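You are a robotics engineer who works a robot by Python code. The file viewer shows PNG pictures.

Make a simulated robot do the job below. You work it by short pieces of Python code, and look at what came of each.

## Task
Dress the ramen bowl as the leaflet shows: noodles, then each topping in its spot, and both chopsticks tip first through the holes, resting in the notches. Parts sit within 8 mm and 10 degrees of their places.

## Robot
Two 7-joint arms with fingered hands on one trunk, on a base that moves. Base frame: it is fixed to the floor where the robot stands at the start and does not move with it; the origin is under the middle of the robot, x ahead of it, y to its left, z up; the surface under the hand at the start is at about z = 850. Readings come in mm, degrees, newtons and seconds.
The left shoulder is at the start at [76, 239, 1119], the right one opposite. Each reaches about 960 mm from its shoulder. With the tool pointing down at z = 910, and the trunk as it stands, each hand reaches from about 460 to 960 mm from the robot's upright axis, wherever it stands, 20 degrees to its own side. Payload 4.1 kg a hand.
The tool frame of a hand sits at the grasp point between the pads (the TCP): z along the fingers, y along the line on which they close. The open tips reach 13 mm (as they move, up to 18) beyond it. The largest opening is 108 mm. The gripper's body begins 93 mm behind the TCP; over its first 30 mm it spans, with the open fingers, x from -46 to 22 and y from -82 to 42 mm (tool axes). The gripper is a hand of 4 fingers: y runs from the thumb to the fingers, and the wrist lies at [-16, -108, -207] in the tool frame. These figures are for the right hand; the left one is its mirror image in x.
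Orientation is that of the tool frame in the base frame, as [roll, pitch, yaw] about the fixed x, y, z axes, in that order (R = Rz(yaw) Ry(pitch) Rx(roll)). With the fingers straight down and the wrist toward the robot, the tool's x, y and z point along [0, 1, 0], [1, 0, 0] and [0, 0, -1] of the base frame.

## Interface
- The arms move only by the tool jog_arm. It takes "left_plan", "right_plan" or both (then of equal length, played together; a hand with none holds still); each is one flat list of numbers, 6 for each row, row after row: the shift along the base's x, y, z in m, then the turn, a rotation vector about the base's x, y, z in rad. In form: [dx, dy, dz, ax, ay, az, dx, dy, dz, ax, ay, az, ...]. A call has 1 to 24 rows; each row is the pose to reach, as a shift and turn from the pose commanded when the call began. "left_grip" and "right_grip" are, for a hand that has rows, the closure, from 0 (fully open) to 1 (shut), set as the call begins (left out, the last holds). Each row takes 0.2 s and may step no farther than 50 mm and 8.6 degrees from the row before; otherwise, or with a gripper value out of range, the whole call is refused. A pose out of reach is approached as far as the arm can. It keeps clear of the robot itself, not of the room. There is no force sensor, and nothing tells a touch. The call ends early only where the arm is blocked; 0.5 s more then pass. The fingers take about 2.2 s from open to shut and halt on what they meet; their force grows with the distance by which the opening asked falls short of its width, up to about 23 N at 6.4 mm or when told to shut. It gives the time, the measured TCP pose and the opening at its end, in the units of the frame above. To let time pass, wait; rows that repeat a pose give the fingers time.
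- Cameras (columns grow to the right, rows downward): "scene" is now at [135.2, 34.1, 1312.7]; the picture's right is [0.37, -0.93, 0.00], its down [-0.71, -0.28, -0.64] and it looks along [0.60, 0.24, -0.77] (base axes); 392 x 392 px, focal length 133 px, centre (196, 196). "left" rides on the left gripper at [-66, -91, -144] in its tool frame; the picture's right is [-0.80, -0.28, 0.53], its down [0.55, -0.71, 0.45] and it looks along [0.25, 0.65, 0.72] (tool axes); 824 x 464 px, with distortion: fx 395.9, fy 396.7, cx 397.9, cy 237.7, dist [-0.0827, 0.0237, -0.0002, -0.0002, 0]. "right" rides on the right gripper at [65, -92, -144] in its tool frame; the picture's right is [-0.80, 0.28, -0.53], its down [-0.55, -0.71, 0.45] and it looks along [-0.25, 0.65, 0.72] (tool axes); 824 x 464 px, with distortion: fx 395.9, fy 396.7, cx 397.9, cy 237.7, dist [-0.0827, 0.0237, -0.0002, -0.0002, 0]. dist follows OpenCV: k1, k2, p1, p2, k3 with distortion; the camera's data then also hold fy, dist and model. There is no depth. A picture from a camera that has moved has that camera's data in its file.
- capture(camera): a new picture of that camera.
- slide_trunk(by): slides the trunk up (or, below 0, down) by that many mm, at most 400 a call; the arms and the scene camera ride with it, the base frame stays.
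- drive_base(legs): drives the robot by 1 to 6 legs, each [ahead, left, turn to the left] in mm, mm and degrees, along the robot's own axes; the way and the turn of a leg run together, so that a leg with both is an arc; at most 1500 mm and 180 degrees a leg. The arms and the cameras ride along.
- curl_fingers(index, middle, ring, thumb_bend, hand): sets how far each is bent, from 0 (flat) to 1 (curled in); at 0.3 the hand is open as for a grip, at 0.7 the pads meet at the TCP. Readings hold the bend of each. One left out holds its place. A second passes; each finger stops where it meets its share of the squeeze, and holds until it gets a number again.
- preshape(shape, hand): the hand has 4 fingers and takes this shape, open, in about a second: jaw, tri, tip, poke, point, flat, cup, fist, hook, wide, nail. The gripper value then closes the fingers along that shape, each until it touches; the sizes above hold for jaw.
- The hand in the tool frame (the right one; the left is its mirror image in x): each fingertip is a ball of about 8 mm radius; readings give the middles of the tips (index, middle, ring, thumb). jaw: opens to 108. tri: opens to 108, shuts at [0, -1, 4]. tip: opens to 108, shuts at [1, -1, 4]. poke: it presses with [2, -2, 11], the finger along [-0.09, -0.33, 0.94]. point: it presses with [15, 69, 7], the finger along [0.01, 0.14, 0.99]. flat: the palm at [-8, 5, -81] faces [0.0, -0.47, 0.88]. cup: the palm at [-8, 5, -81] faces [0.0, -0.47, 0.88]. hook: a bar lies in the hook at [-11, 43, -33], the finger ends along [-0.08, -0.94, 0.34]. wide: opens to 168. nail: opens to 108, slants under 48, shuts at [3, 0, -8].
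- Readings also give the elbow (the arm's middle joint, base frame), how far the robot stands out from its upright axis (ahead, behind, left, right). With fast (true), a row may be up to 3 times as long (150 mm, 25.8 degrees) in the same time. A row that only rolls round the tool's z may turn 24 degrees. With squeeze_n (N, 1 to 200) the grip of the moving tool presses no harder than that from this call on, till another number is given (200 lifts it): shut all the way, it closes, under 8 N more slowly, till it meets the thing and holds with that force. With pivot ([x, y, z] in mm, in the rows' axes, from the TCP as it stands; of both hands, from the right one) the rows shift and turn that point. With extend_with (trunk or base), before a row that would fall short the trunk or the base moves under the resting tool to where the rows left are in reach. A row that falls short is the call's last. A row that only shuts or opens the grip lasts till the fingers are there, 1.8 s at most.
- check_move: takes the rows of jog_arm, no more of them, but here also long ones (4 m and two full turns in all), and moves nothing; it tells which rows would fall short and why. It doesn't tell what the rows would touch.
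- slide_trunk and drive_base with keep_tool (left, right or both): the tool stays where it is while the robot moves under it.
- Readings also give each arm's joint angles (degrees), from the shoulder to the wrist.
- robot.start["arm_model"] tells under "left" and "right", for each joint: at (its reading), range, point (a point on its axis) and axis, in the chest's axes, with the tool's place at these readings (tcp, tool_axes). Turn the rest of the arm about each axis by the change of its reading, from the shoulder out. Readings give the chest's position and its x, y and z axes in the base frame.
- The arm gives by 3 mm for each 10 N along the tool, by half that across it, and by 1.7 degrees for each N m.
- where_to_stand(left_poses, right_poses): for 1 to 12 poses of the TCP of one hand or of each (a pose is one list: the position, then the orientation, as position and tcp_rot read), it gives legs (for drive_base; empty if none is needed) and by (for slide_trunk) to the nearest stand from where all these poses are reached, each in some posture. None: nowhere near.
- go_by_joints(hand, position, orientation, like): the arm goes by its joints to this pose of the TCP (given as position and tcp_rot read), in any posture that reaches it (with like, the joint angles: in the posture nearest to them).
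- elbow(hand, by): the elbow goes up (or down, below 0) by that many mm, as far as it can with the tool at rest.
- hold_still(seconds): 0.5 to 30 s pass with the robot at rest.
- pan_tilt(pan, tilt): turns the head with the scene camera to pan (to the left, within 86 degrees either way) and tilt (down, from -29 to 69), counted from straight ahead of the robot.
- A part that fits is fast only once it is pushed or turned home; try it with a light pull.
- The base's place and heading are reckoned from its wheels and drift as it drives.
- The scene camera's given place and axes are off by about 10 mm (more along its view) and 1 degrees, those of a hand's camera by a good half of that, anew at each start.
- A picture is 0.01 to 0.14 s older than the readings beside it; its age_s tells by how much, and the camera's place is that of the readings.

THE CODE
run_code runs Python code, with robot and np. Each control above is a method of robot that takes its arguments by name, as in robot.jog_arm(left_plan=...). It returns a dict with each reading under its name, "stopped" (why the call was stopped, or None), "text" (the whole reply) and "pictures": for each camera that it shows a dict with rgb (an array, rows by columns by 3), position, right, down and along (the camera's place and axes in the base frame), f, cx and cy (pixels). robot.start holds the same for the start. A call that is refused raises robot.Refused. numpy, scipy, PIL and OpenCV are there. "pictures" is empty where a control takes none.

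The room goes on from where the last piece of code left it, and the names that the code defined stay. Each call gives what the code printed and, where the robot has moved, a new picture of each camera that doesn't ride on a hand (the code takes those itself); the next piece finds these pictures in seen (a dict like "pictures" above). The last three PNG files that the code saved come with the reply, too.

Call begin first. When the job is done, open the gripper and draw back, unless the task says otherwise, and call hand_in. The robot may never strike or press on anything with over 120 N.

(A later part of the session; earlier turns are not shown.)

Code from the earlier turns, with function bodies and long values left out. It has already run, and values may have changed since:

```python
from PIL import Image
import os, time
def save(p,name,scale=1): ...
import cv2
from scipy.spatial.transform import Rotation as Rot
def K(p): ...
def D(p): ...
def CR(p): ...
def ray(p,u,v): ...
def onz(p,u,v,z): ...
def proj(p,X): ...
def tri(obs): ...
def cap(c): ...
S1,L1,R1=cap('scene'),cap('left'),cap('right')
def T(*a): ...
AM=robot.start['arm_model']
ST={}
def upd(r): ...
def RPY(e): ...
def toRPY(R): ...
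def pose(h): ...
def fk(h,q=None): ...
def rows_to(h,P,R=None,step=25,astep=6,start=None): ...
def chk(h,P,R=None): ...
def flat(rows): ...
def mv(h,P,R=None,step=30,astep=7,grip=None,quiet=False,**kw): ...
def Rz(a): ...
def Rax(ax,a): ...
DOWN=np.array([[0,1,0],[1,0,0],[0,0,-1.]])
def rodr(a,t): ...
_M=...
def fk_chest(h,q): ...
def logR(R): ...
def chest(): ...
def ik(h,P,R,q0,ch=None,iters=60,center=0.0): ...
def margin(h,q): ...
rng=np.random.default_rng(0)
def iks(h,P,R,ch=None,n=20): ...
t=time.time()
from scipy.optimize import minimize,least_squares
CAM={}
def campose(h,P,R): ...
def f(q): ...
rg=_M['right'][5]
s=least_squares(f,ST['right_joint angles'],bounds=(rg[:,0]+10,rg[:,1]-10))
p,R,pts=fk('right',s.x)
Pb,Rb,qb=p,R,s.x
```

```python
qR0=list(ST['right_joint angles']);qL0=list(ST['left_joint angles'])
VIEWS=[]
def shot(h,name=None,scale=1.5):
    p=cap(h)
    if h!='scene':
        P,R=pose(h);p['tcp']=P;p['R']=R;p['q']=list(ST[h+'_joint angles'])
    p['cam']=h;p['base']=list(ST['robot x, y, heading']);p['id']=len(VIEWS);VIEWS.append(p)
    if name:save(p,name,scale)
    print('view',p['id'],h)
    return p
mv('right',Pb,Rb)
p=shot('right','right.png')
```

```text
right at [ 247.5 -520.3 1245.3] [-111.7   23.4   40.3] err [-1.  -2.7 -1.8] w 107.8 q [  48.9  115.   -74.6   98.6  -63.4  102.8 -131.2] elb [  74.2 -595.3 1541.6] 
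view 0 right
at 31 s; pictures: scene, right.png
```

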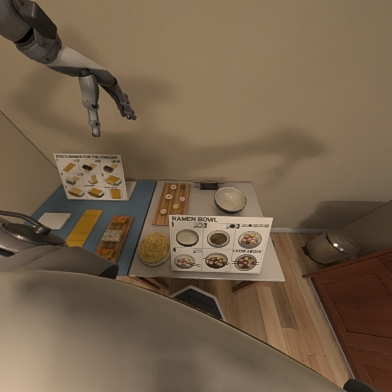

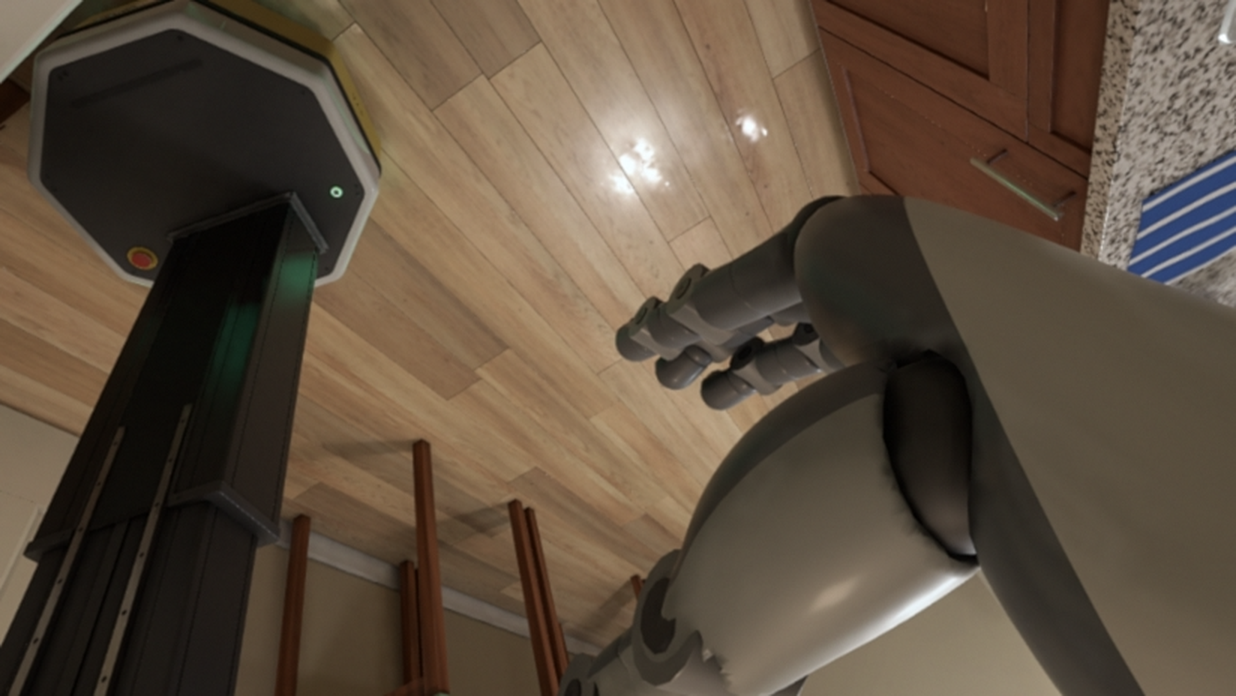

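```python
for n,(u,v) in dict(leg1=(421,442),leg2=(515,502),leg3=(302,517),leg4=(637,577),cab=(820,35),cab2=(858,190),wall=(0,405)).items(): print(n,onz(p,u/1.5,v/1.5,0))
```

```text
leg1 [-1097.4    41.7     0. ]
leg2 [-1615.5  -133.4     0. ]
leg3 [-1277.6   575.      0. ]
leg4 [-2660.5  -493.7     0. ]
cab [ -171.1 -1339.4    -0. ]
cab2 [ -656.4 -1497.9     0. ]
wall [-435.  948.    0.]
at 31 s; pictures: none, as the robot has not moved
```

```python
mv('right',[480,-250,1380],DOWN)
TH=18.7
U=np.array([np.cos(np.radians(TH)),np.sin(np.radians(TH)),0]);W=np.array([-U[1],U[0],0]);Z=np.array([0,0,1.])
def tb(u,w,z): return u*U+w*W+z*Z
def bt(P): P=np.array(P,float);return np.stack([P@U,P@W,P[...,2]],-1)
r=upd(robot.drive_base(legs=[[-300,0,0]]));print(r['stopped'],ST['robot x, y, heading'])
def drive_to(u,w,hd):
    x,y,h=ST['robot x, y, heading']
    dh=TH+hd-h
    if abs(dh)>0.7:
        r=upd(robot.drive_base(legs=[[0,0,float(dh)]]))
        if r['stopped']:print('STOP',r['stopped']);return r
    x,y,h=ST['robot x, y, heading']
    d=Rz(-h)@(tb(u,w,0)-np.array([x,y,0]))
    r=upd(robot.drive_base(legs=[[float(d[0]),float(d[1]),0]]))
    x,y,h=ST['robot x, y, heading']
    print('base',bt([x,y,0])[:2],round(h-TH,1),r['stopped'])
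    return r
r=drive_to(-400,-200,0)
upd(robot.pan_tilt(pan=0,tilt=45))
print(r['text'])
```

```text
right at [ 480.7 -249.8 1380.7] [179.8  -0.3  90. ] err [0.7 0.2 0.7] w 107.8 q [  83.9   87.6  -48.9  125.4  -93.3   85.8 -120. ] elb [ 243.3 -566.5 1527.4] 
None [-298.0, 0.4, -0.5]
base [-396.7 -192.7] 0.2 None
clock: 41.2
left_position: [-35.7, 162.1, 1426.9]
left_tcp_rot: [-180.0, 0.0, 109.1]
left_width: 107.6
left_shape: jaw
left_bend: [0.3, 0.3, 0.3, 0.3]
left_fingertips: [[-8.3, 60.5, 4.0], [9.1, 61.8, 3.7], [27.8, 61.8, -0.8], [6.1, -61.3, 2.2]]
left_joint angles: [14.8, 103.5, 24.1, 119.9, -80.6, 85.7, -141.3]
left_elbow: [-415.6, 296.5, 1510.6]
right_position: [221.7, -390.6, 1380.6]
right_tcp_rot: [179.7, -0.3, 109.1]
right_width: 107.8
right_shape: jaw
right_bend: [0.3, 0.3, 0.3, 0.3]
right_fingertips: [[7.8, 60.8, 3.8], [-9.5, 62.7, 3.9], [-28.2, 61.0, 0.0], [-7.2, -61.0, 1.7]]
right_joint angles: [83.9, 87.6, -48.9, 125.3, -93.3, 85.8, -120.0]
right_elbow: [101.6, -770.7, 1524.2]
trunk travel left (down, up): [-905.0, 35.0]
robot x, y, heading: [-314.0, -309.7, 18.9]
stands out: [561.0, 289.0, 684.0, 640.0]
chest position: [-310.7, -310.6, 1397.6]
chest axes: [[0.9449, 0.3273, -0.0023], [-0.3273, 0.9449, 0.0002], [0.0022, 0.0006, 1.0]]
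head pan, tilt: [20.0, 50.0]
at 42 s; pictures: scene
```

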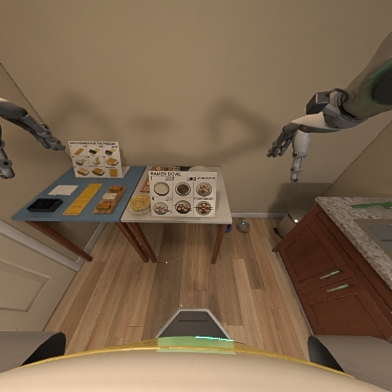

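```python
DT=Rz(TH)@DOWN
upd(robot.slide_trunk(by=-180))
def camto(h,c_t,R):
    return tb(*c_t)-R@CAM[h][0]
def leafdist(X):
    t=bt(X);return -( (t[...,0]-268)*0.87-(t[...,2]-850)*0.493)
R=Rz(15)@DT
P=camto('left',(40,-60,1160),R);print(bt(P),leafdist(P))
print(chk('left',P,R)['text'])
mv('left',P,R)
p=shot('left','left.png')
```

```text
[ 111.6   27.5 1016.3] 218.0770782633183
every row is in reach
left fingertips at the last pose, as now bent (base frame): [[152.0, 86.0, 1012.0], [142.0, 103.0, 1012.0], [132.0, 117.0, 1016.0], [42.0, 32.0, 1014.0]]
left at [  96.5   60.2 1014.7] [-180.    -0.1  123.6] err [-0.4 -1.6 -1.6] w 107.6 q [  54.3   62.7  -39.6  130.8 -128.1  102.5 -100.2] elb [-171.3  296.1 1167. ] 
view 1 left
at 49 s; pictures: scene, left.png
```

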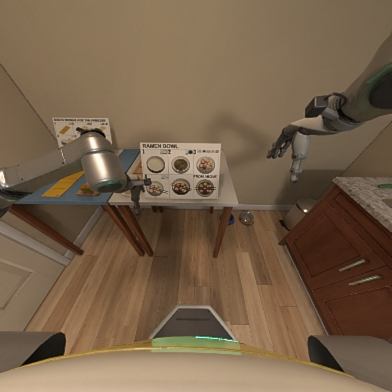

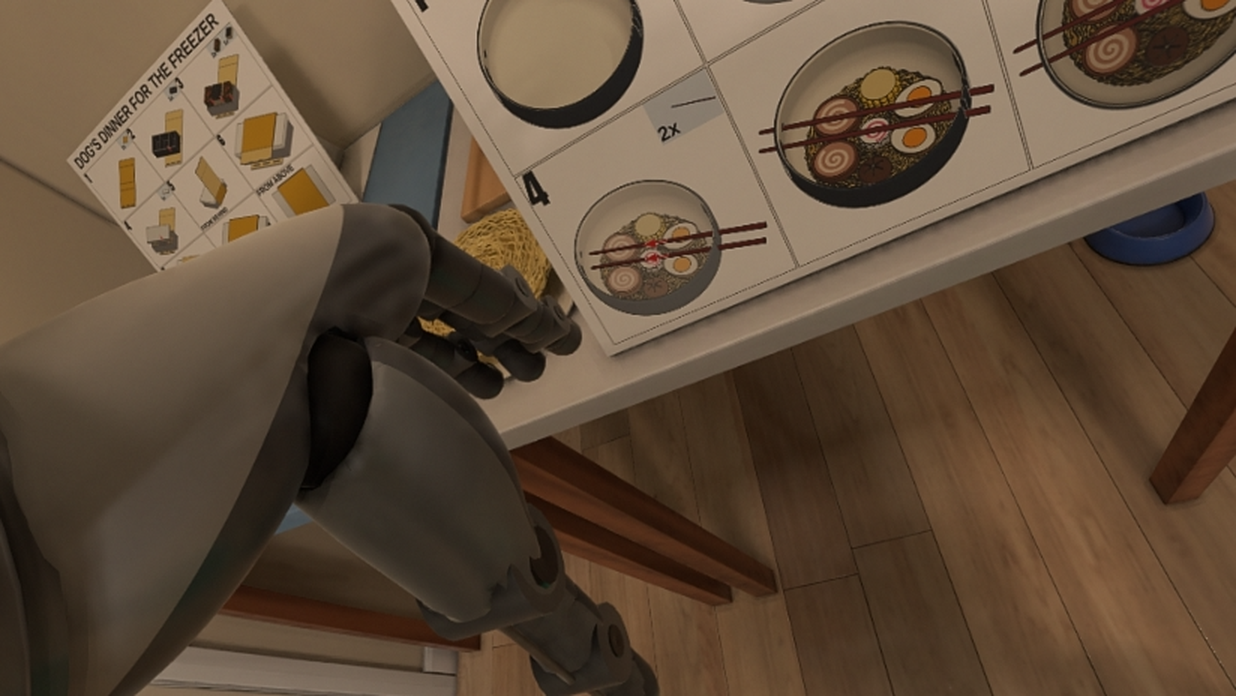

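```python
def handpts(h,P,R):
    s=-1 if h=='left' else 1
    pts=np.array([[x*s,y,z] for x in(-51,25) for y in(-70,78) for z in (12,-60)])
    return P+pts@R.T
R=Rax(W,-20)@Rz(10)@DT
P=camto('left',(70,-100,1110),R);print(bt(P),leafdist(handpts('left',P,R)).min())
mv('left',P,R)
p=shot('left','a.png')
P=camto('left',(80,-200,1050),R);print(bt(P),leafdist(handpts('left',P,R)).min(),bt(handpts('left',P,R))[:,2].min())
print(chk('left',P,R)['text'])
```

```text
[ 193.3  -19.1 1001.9] 78.0891030590007
left at [ 190.3   44.1 1003.1] [160.4   3.2 118. ] err [1.1 0.2 1.2] w 107.6 q [  54.4   56.4  -47.4  129.8 -154.2   93.6  -99.8] elb [-142.6  273.7 1142.2] 
view 2 left
[ 203.3 -119.1  941.9] 39.80910305900065 904.0492720993382
every row is in reach
left fingertips at the last pose, as now bent (base frame): [[285.0, -27.0, 959.0], [277.0, -10.0, 958.0], [267.0, 5.0, 961.0], [177.0, -70.0, 919.0]]
at 50 s; pictures: scene, a.png
```

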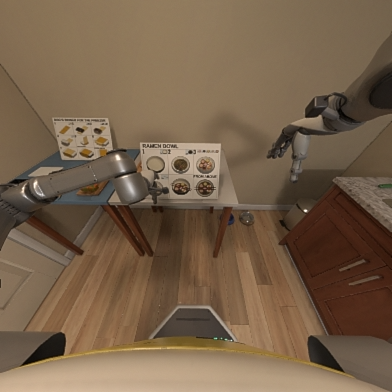

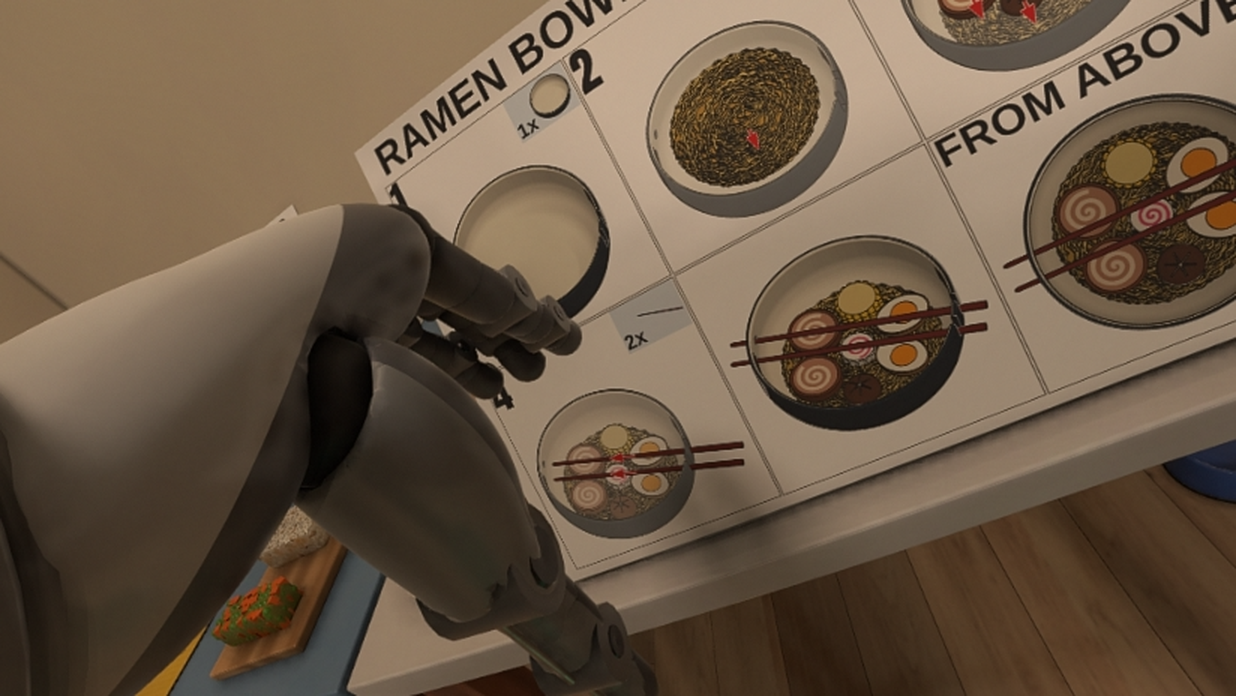

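```python
V=VIEWS
for n,a in dict(x1=((V[1],1.5,708,66),(V[2],1.5,672,276)),b1=((V[1],1.5,798,266),(V[2],1.5,780,493)),b2=((V[1],1.5,1031,170),(V[2],1.5,1046,394)),b0=((V[1],1.5,612,343),(V[2],1.5,577,568))).items():
    X,e=T(*a);print(n,bt(X),e,leafdist(X))
P=camto('left',(65,-230,1075),R);print(bt(P),leafdist(handpts('left',P,R)).min())
mv('left',P,R)
p=shot('left','a.png')
P=camto('left',(120,-230,1190),R);print(bt(P),leafdist(handpts('left',P,R)).min())
mv('left',P,R)
p=shot('left','b.png')
```

```text
x1 [331.6 -41.6 978.8] [2.2, 2.2] 8.117735715361768
b1 [278.8 -39.6 863.2] [2.4, 2.4] -2.894013304334001
b2 [ 277.1 -170.1  863.7] [2.5, 2.5] -1.1456704592951663
b0 [286.9  98.  853. ] [1.5, 1.5] -14.952156930994981
[ 188.3 -149.1  966.9] 65.18410305900063
left at [224.3 -81.1 966.4] [160.2   3.8 118.3] err [-1.9 -0.3 -0.5] w 107.6 q [  71.4   38.2  -70.   121.4 -157.4  101.7  -81.2] elb [ -14.7  183.3 1169.4] 
view 3 left
[ 243.3 -149.1 1081.9] 74.02910305900065
left at [ 278.9  -63.9 1081.7] [160.5   3.2 118.2] err [ 0.6 -0.7 -0.2] w 107.6 q [  87.2   43.3  -69.1  112.2 -140.6   94.2  -85.8] elb [ -13.   185.7 1279.6] 
view 4 left
at 53 s; pictures: scene, a.png, b.png
```

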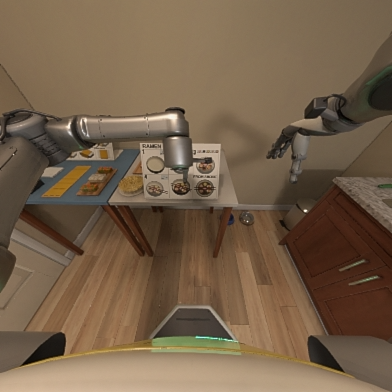

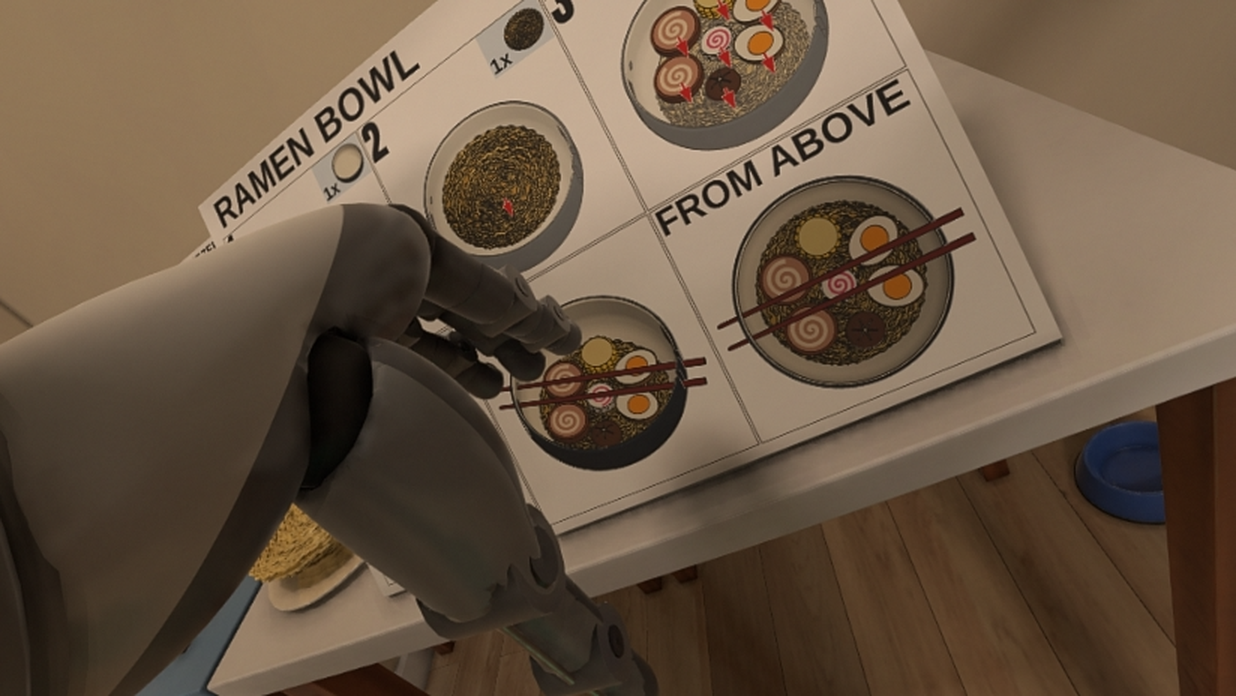

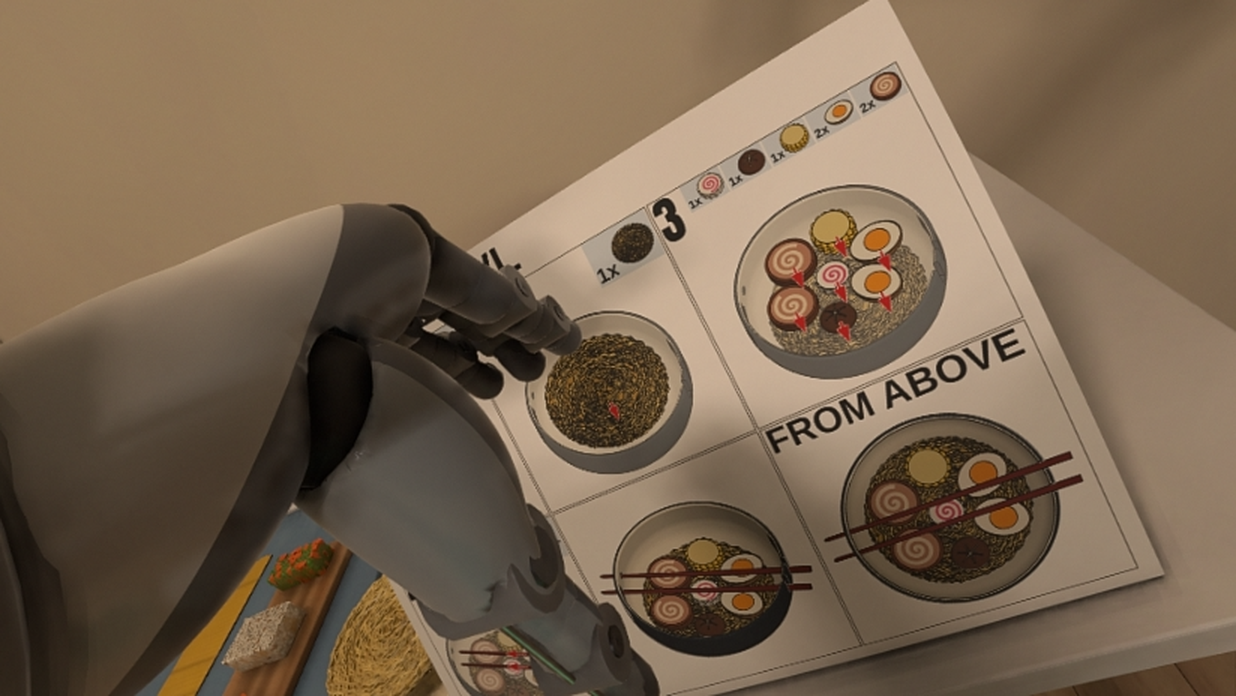

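```python
pts={}
for n,a in dict(TL=((V[2],1.5,927,143),(V[3],1.5,650,213),(V[4],1.5,759,430)),BL=((V[2],1.5,1046,394),(V[3],1.5,761,443),(V[4],1.5,862,645)),BR=((V[3],1.5,1035,333),(V[4],1.5,1138,567)),TR=((V[3],1.5,907,69),(V[4],1.5,1023,320))).items():
    X,e=T(*a);pts[n]=X;print(n,bt(X),e,leafdist(X))
def warp(p,O,ex,ey,nx,ny,res):
    xs,ys=np.meshgrid(np.arange(nx),np.arange(ny))
    X=O+xs.reshape(-1,1)*res*ex+ys.reshape(-1,1)*res*ey
    uv=proj(p,X).astype(np.float32)
    return cv2.remap(p['rgb'],uv[:,0].reshape(ny,nx)-0.5,uv[:,1].reshape(ny,nx)-0.5,cv2.INTER_CUBIC)
def bright(a,g=1.5): return np.clip(a.astype(float)*g,0,255).astype(np.uint8)
ex=(pts['TR']-pts['TL']+pts['BR']-pts['BL']);ex/=np.linalg.norm(ex)
ey=(pts['BL']-pts['TL']+pts['BR']-pts['TR']);ey-=ex*(ey@ex);ey/=np.linalg.norm(ey)
Oc=sum(pts.values())/4
print(np.linalg.norm(pts['TR']-pts['TL']),np.linalg.norm(pts['BL']-pts['TL']))
a=warp(V[3],Oc-72*ex-72*ey,ex,ey,1000,1000,0.144)
Image.fromarray(bright(a,1.7)).save('a.png')
a=warp(V[4],Oc-72*ex-205*ey,ex,ey,1000,1000,0.144)
Image.fromarray(bright(a,1.5)).save('b.png')
```

```text
TL [ 351.3 -173.9  970.1] [0.6, 0.6, 1.1] -13.240033070923154
BL [ 284.7 -173.1  858.2] [0.1, 0.8, 0.9] -10.510812767397933
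BR [ 286.5 -307.   855.8] [0.1, 0.1] -13.24411996671666
TR [ 352.4 -306.7  969.3] [0.4, 0.4] -14.649909843908453
132.7751718839791 130.28986330324034
at 53 s; pictures: a.png, b.png
```

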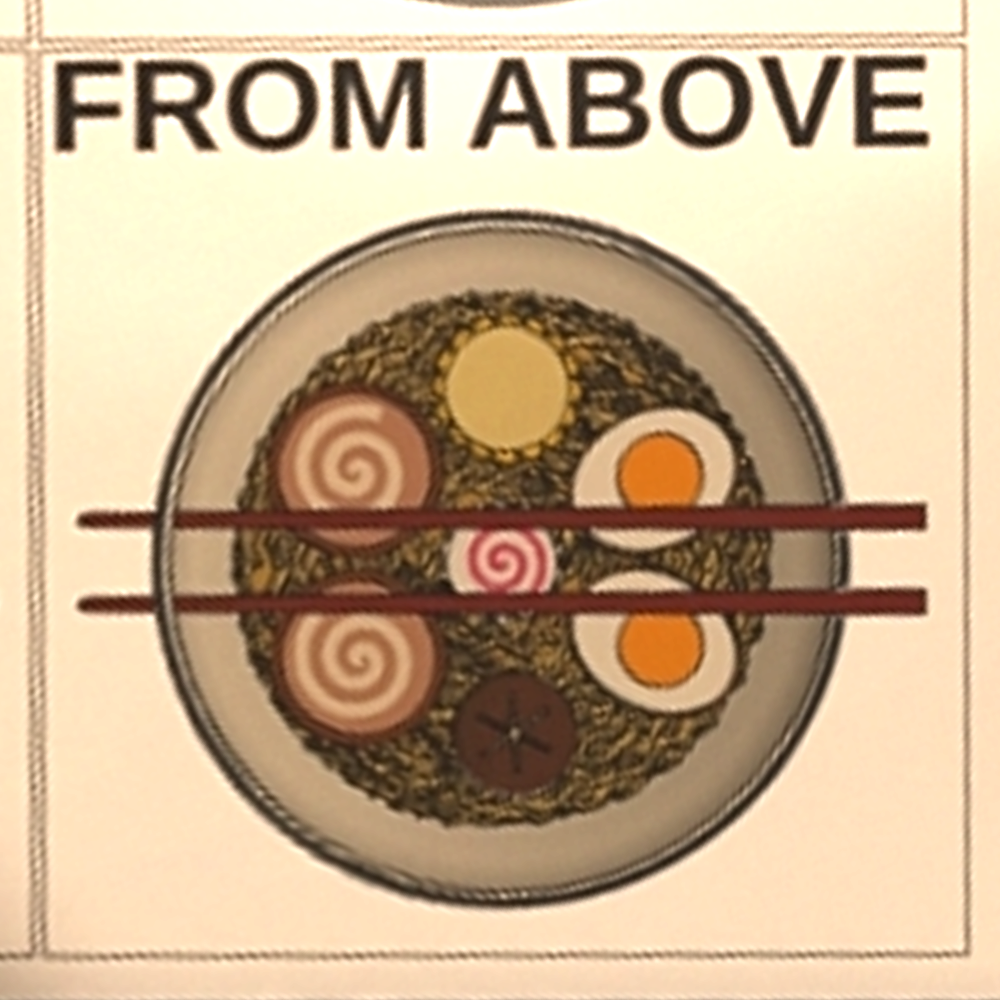

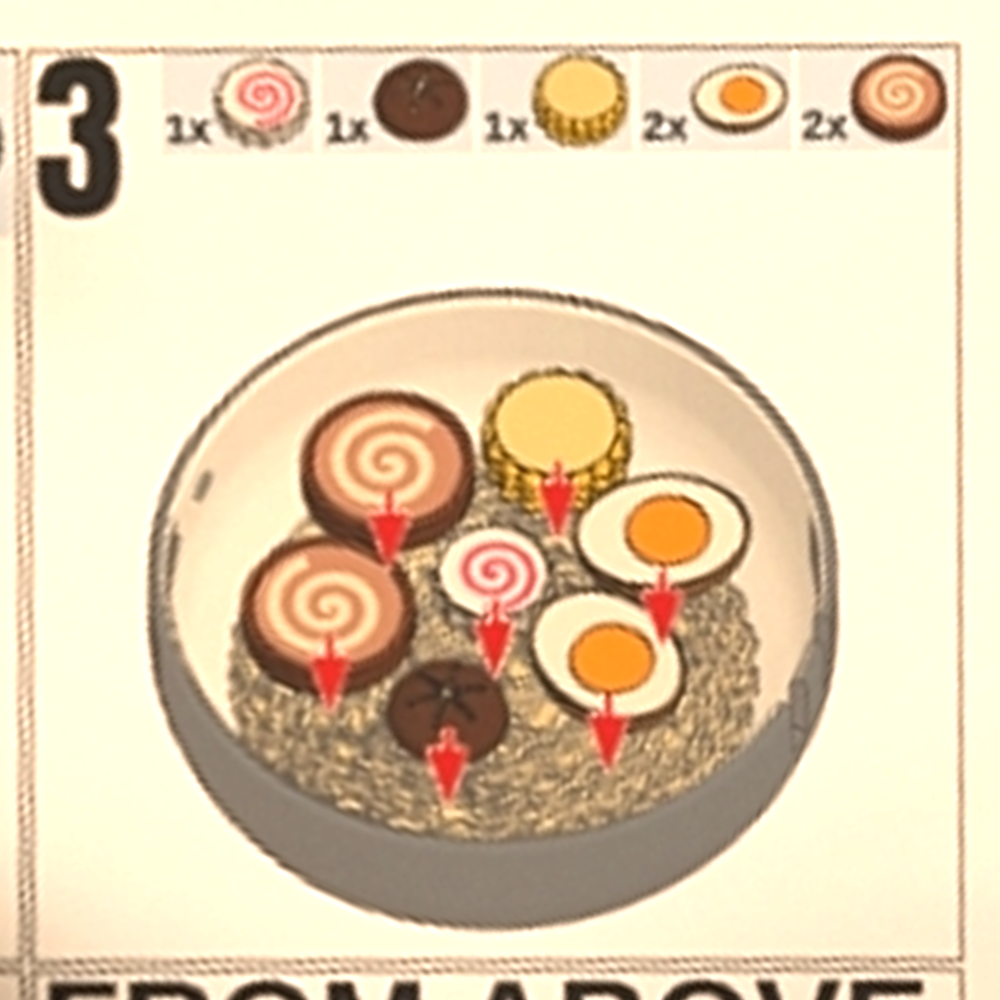

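```python
r=upd(robot.preshape(shape='fist',hand='left'));print(ST['left_fingertips'])
def fistpts(h,P,R):
    s=-1 if h=='left' else 1
    pts=np.array([[x*s,y,z] for x in(-51,26) for y in(-56,44) for z in (-12,-100)])
    return P+pts@R.T
R=Rax(W,-15)@Rz(15)@DT
P=camto('left',(135,-245,1055),R);print(bt(P),leafdist(fistpts('left',P,R)).min()+13,bt(fistpts('left',P,R))[:,2].min(),leafdist(tb(135,-245,1055))+13)
print(chk('left',P,R)['text'])
```

```text
[[-9.3, 16.8, -18.1], [9.7, -7.6, -55.0], [26.3, -12.1, -60.8], [-8.8, 24.0, -30.2]]
[ 241.3 -157.5  934.7] 51.29303360990643 928.8678393111293 229.77499999999998
every row is in reach
left fingertips at the last pose, as now bent (base frame): [[293.0, -71.0, 958.0], [253.0, -72.0, 985.0], [239.0, -60.0, 990.0], [296.0, -68.0, 971.0]]
at 55 s; pictures: scene
```

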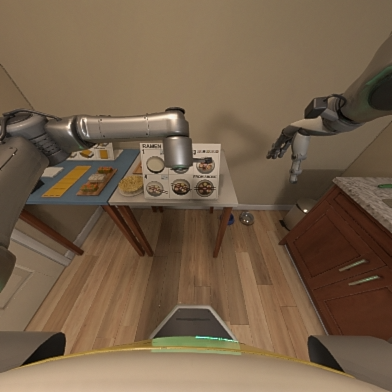

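```python
mv('left',camto('left',(80,-245,1090),R),R)
mv('left',P,R,step=15)
p5=shot('left','a.png')
mv('left',camto('left',(60,-100,1130),R),R)
a=warp(p5,Oc-72*ex-72*ey,ex,ey,1000,1000,0.144)
Image.fromarray(bright(a,1.7)).save('b.png')
```

```text
left at [227.4 -90.1 970.3] [165.2   4.2 123.2] err [ 0.4 -0.6  0.6] w 0.0 q [  82.8   37.2  -79.1  116.4 -144.1   98.5  -69.2] elb [   8.   162.9 1230.9] 
left at [278.4 -70.3 935.1] [165.6   3.7 123.5] err [-0.7  1.5  0.4] w 0.0 q [  80.6   35.9  -81.2  105.3 -147.    89.4  -73.8] elb [   8.3  161.1 1213.4] 
view 5 left
left at [ 161.7   40.9 1009.9] [165.3   4.  122.8] err [ 0.2 -0.6  0.2] w 0.0 q [  82.7   63.1  -79.2  130.7 -140.3   87.7  -74.4] elb [-115.3  271.1 1292.4]
at 60 s; pictures: scene, a.png, b.png
```

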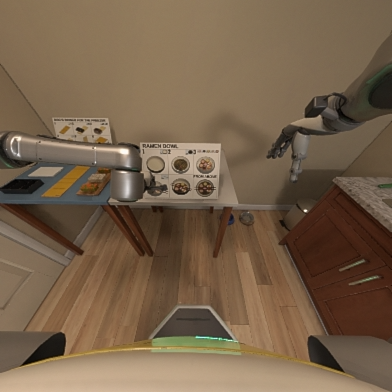

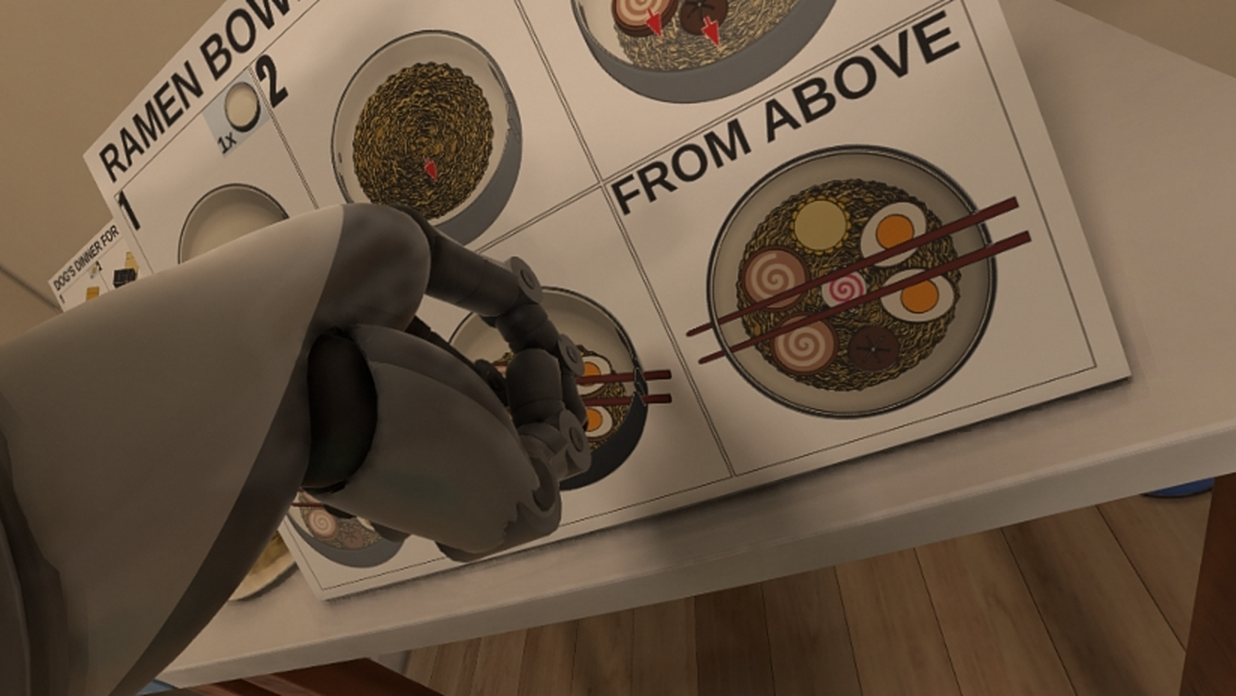

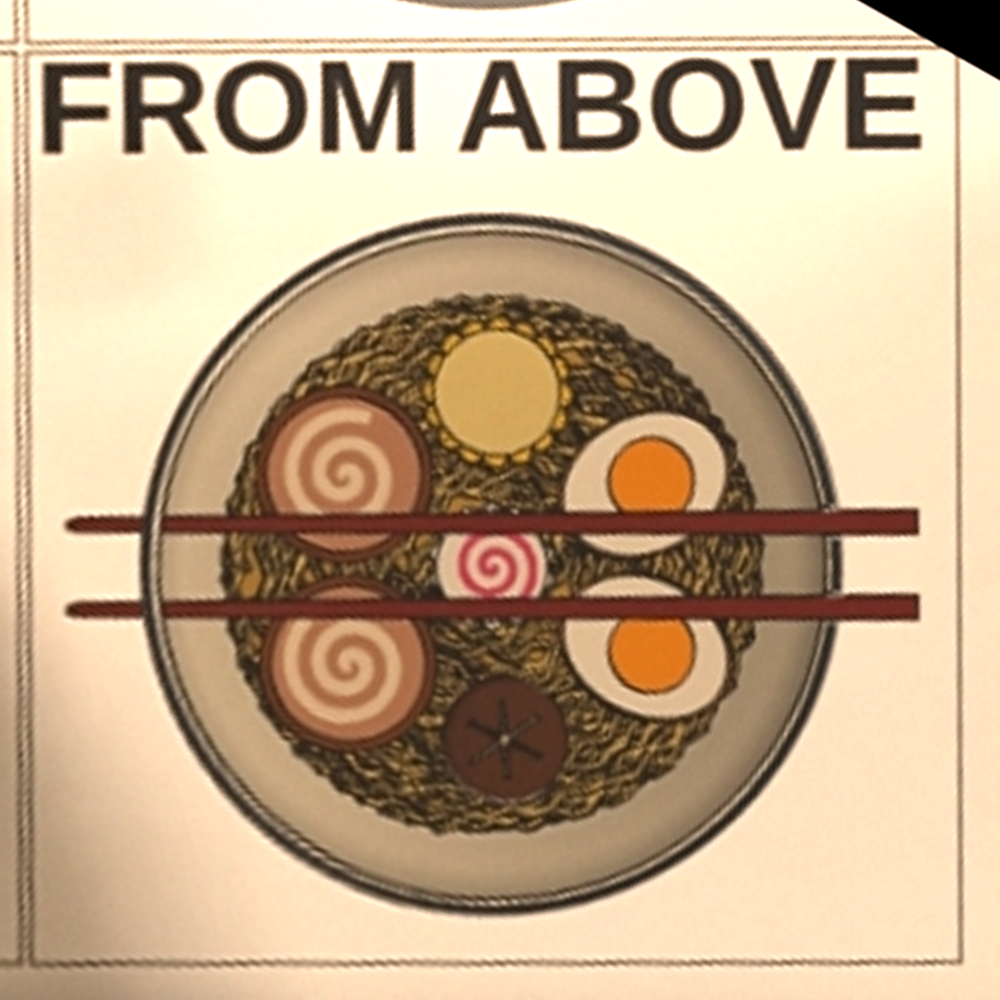

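```python
LEAF=dict(bowlR=352,noodR=271,naruto=(1,0),corn=(6,171),mush=(15,-173),porkF=(-147,93),porkN=(-144,-100),eggF=(154,80),eggN=(155,-82),stick=(42.5,-425,428))
LEAFIMG=a.copy()
R=Rz(20)@DT
mv('left',tb(120,200,1080),R)
mv('left',tb(230,290,1050),R)
p=shot('left','a.png')
R=Rax(W,-20)@Rz(20)@DT
mv('left',tb(190,280,930),R)
p=shot('left','b.png')
```

```text
left at [  48.7  227.8 1077.5] [-179.8   -0.1  128.9] err [-0.8 -0.1 -2.5] w 0.0 q [  82.3   99.7  -76.9  121.8 -108.7   67.3 -112.3] elb [-344.2  308.8 1349.3] 
left at [ 126.7  346.6 1052. ] [-179.8   -0.1  128.9] err [ 1.8 -1.8  2. ] w 0.0 q [  77.7   91.5  -80.2   94.3 -104.2   55.1 -131.6] elb [-298.1  315.2 1327.7] 
view 6 left
left at [ 88.4 329.7 930.4] [161.2   6.6 127.1] err [-1.8  3.6  0.4] w 0.0 q [  56.    94.1  -77.1  115.6 -158.1   42.6  -80.1] elb [-335.4  321.2 1285.1] 
view 7 left
at 67 s; pictures: scene, a.png, b.png
```

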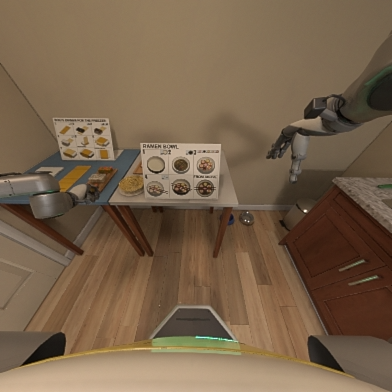

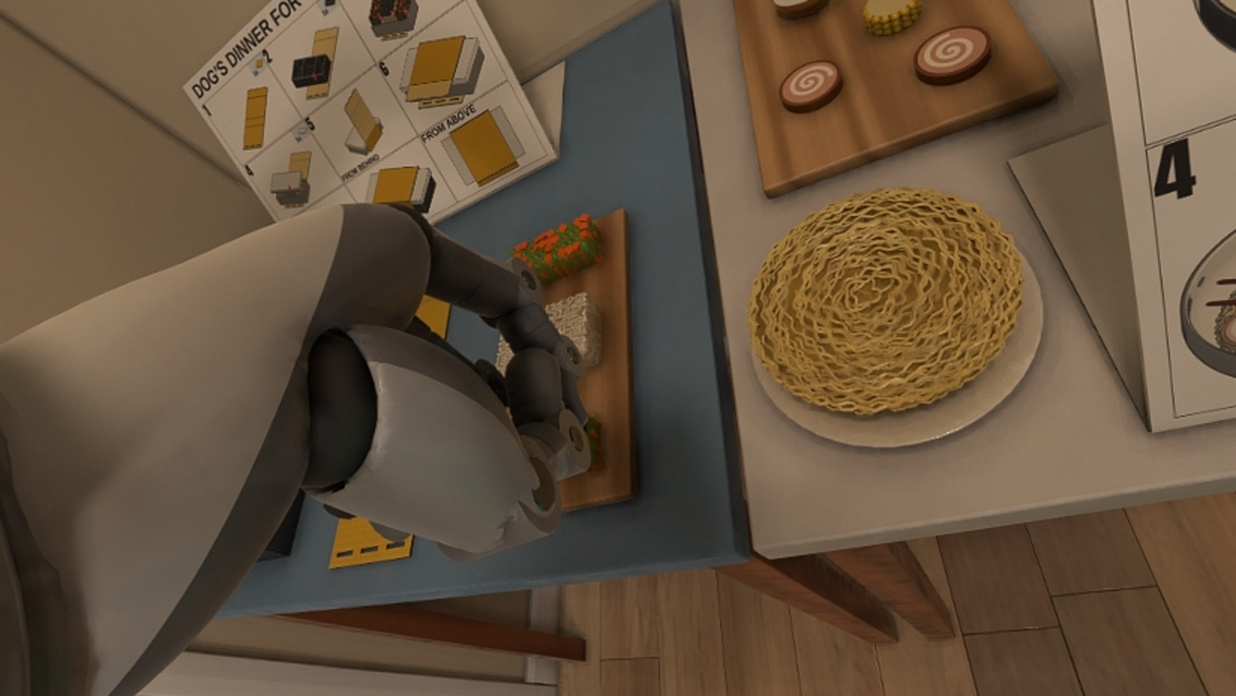

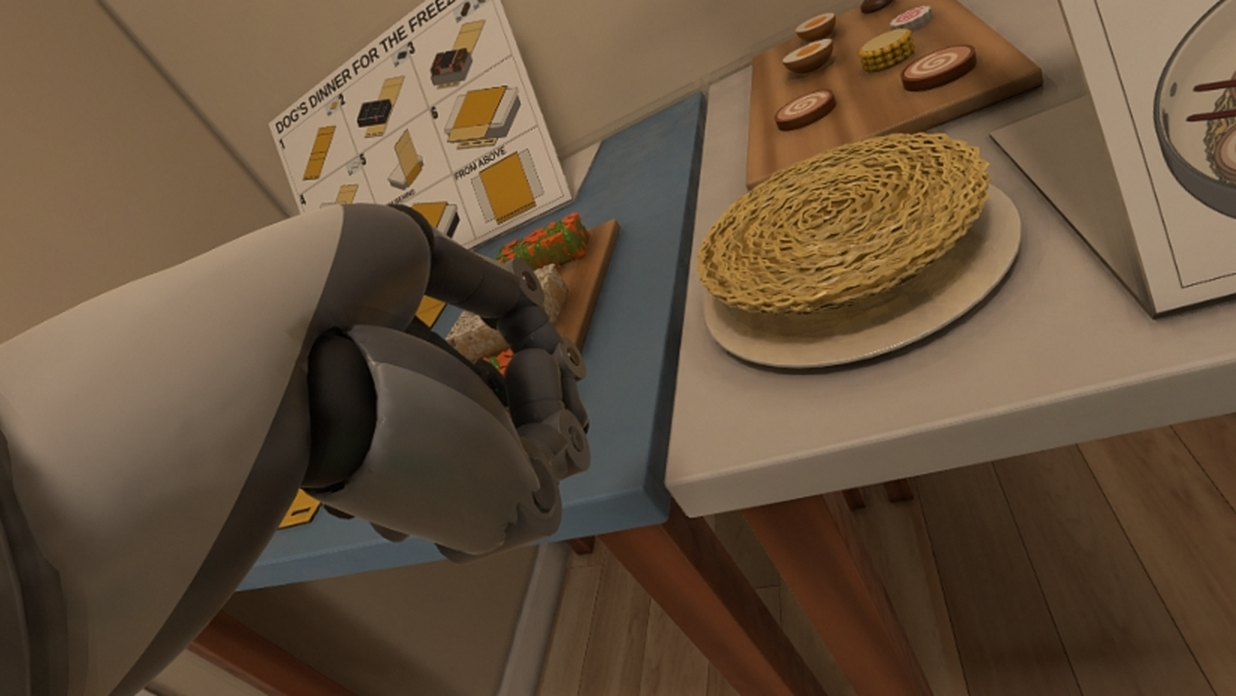

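```python
R=Rax(W,-35)@Rz(10)@DT
P=camto('left',(20,220,915),R);print(bt(P),bt(fistpts('left',P,R)).max(0))
print(chk('left',P,R)['text'])
print(bt(T((V[6],1.5,757,553),(V[7],1.5,667,485))[0]))
```

```text
[167.1 300.9 842.5] [199.4 358.8 951.9]
every row is in reach
left fingertips at the last pose, as now bent (base frame): [[65.0, 332.0, 864.0], [18.0, 332.0, 887.0], [6.0, 344.0, 889.0], [64.0, 332.0, 879.0]]
[250.7 303.6 849.1]
at 67 s; pictures: scene
```

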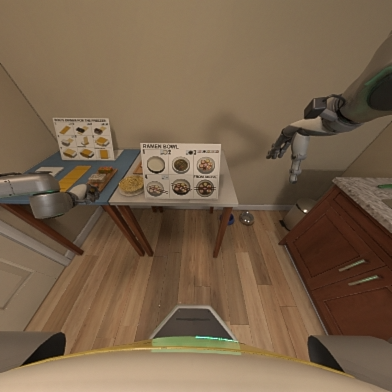

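```python
mv('left',tb(150,290,930),R)
mv('left',P,R,step=20)
p=shot('left','a.png')
mv('left',tb(150,290,1000),R)
# rectify on vertical plane through nest centre
a=warp(p,tb(385,330,950),-W,-Z,1040,480,0.25)
Image.fromarray(bright(a,1.6)).save('b.png')
a=warp(V[6],tb(510,330,890),-W,-U,1040,1040,0.25)
Image.fromarray(bright(a,1.4)).save('c.png')
```

```text
left at [ 51.  320.8 930.5] [145.    5.6 117.5] err [ 1.9 -2.   0.5] w 0.0 q [ -15.3   69.8    5.7  118.9 -164.6   32.6 -116.5] elb [-477.9  268.1 1095. ] 
left at [ 62.2 338.2 842.2] [145.3   5.7 116.6] err [ 0.4 -0.4 -0.3] w 0.0 q [ -12.3   54.6    4.   104.3 -157.1   21.1 -140.6] elb [-466.7  225.  1001.7] 
view 8 left
left at [  48.1  323.5 1000.9] [145.5   5.8 116.7] err [-1.   0.7  0.9] w 0.0 q [ -16.    66.9   18.9  119.8 -143.6   37.7 -137.1] elb [-484.6  260.  1082.1]
at 73 s; pictures: scene, a.png, b.png, c.png
```

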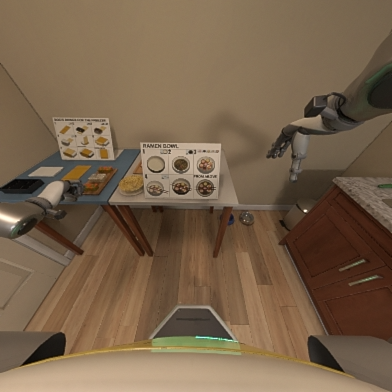

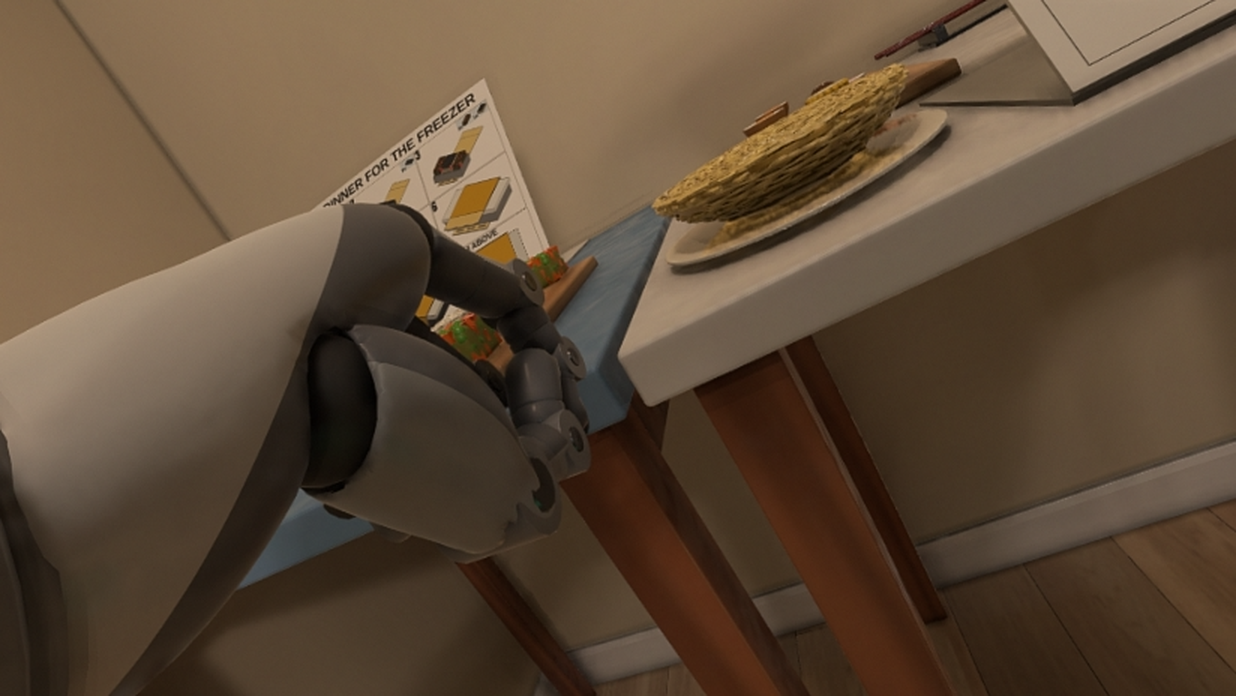

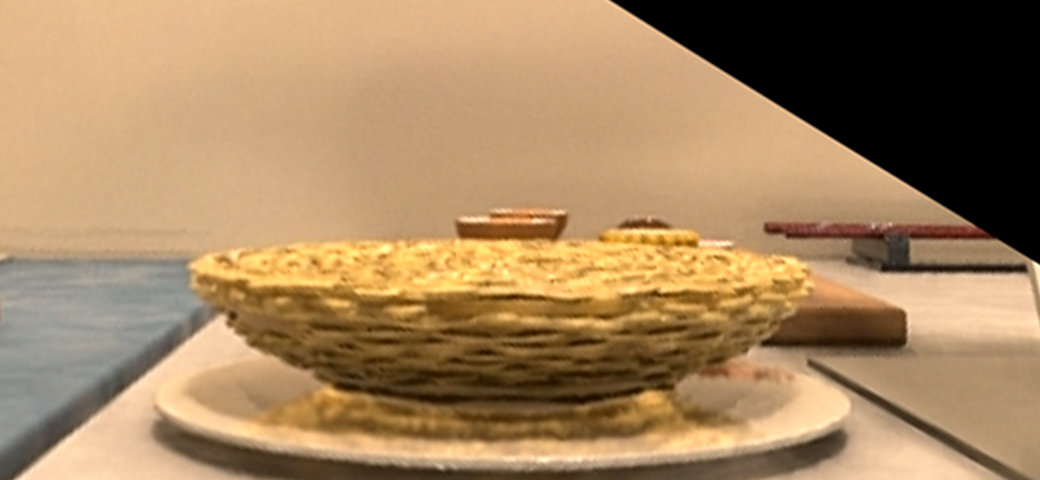

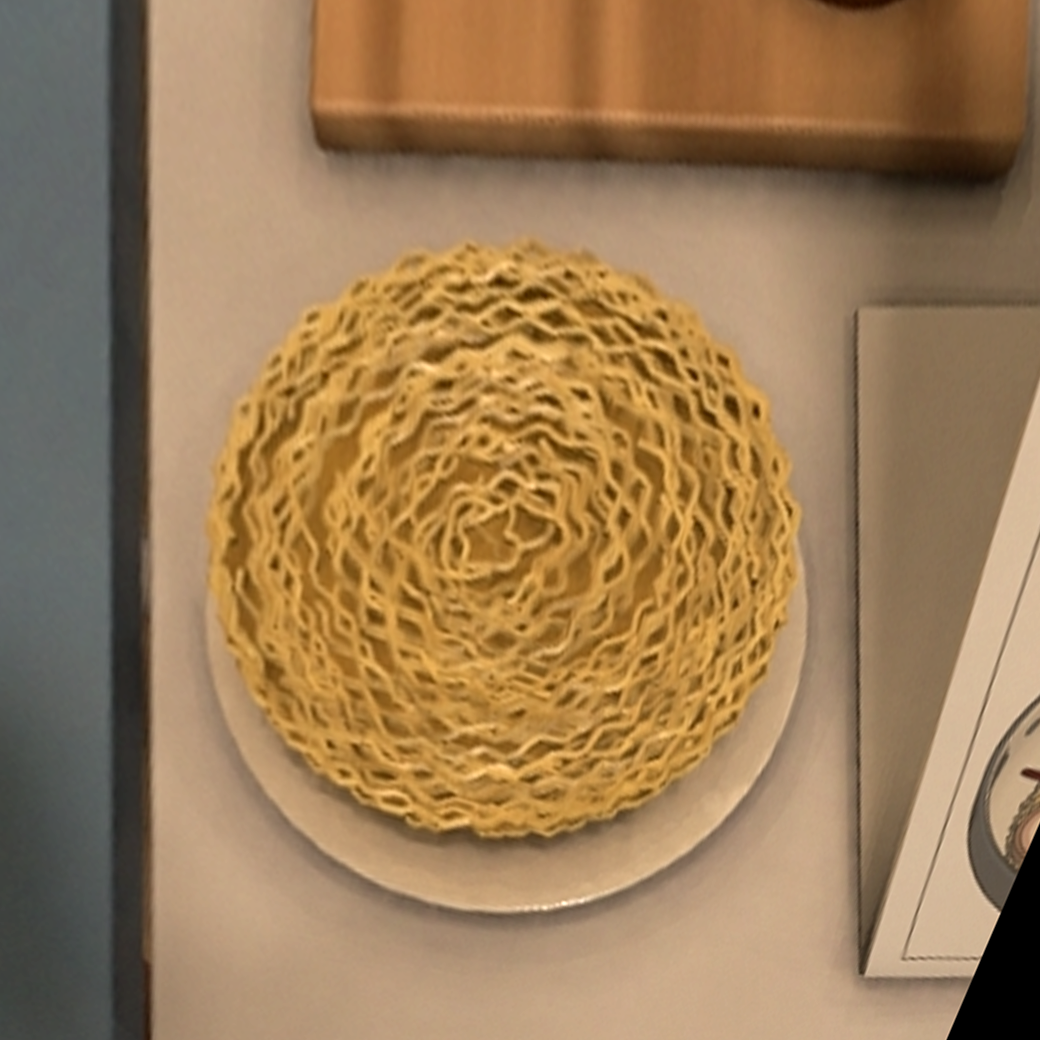

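```python
print('blue dish',bt(onz(V[3],1130/1.5,480/1.5,20)))
print('leg FR',bt(onz(V[1],1165/1.5,503/1.5,0)),bt(onz(V[1],1150/1.5,482/1.5,0)))
print('leg FL',bt(onz(V[1],775/1.5,594/1.5,0)),bt(onz(V[6],953/1.5,637/1.5,0)))
mv('left',tb(100,100,1220),Rz(-10)@DT)
upd(robot.slide_trunk(by=180))
upd(robot.preshape(shape='jaw',hand='left'))
print(bt(pose('left')[0]),bt(pose('right')[0]),ST['chest position'],ST['stands out'])
```

```text
blue dish [ 740. -554.   20.]
leg FR [ 271.5 -366.     0. ] [ 306.  -363.4    0. ]
leg FL [265.3 255.6   0. ] [268.4 251.4   0. ]
left at [  62.9  128.3 1218. ] [180.    0.1  98.9] err [ 0.2  1.5 -2. ] w 0.0 q [  57.7   82.5  -17.8  117.3  -93.5   91.4 -142.6] elb [-270.8  322.6 1277.4] 
[ 101.5  100.9 1398.2] [  83.9 -440.7 1381.4] [-310.4, -309.5, 1403.8] [584.0, 289.0, 662.0, 640.0]
at 80 s; pictures: scene
```

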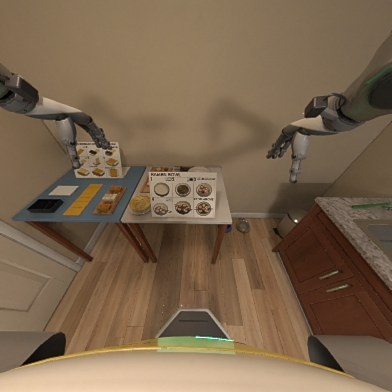

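```python
drive_to(-100,-65,0)
drive_to(40,-65,0)
upd(robot.pan_tilt(pan=0,tilt=55))
print(bt(pose('left')[0]),bt(pose('right')[0]),ST['chest position'],ST['stands out'])
p=shot('scene','a.png',3)
```

```text
base [-103.4  -65. ] 0.2 None
base [ 33.5 -64.1] 0.4 None
[ 536.3  227.6 1398.5] [ 517.1 -314.  1381.9] [59.0, -48.9, 1402.5] [584.0, 289.0, 662.0, 640.0]
view 9 scene
at 86 s; pictures: scene, a.png
```

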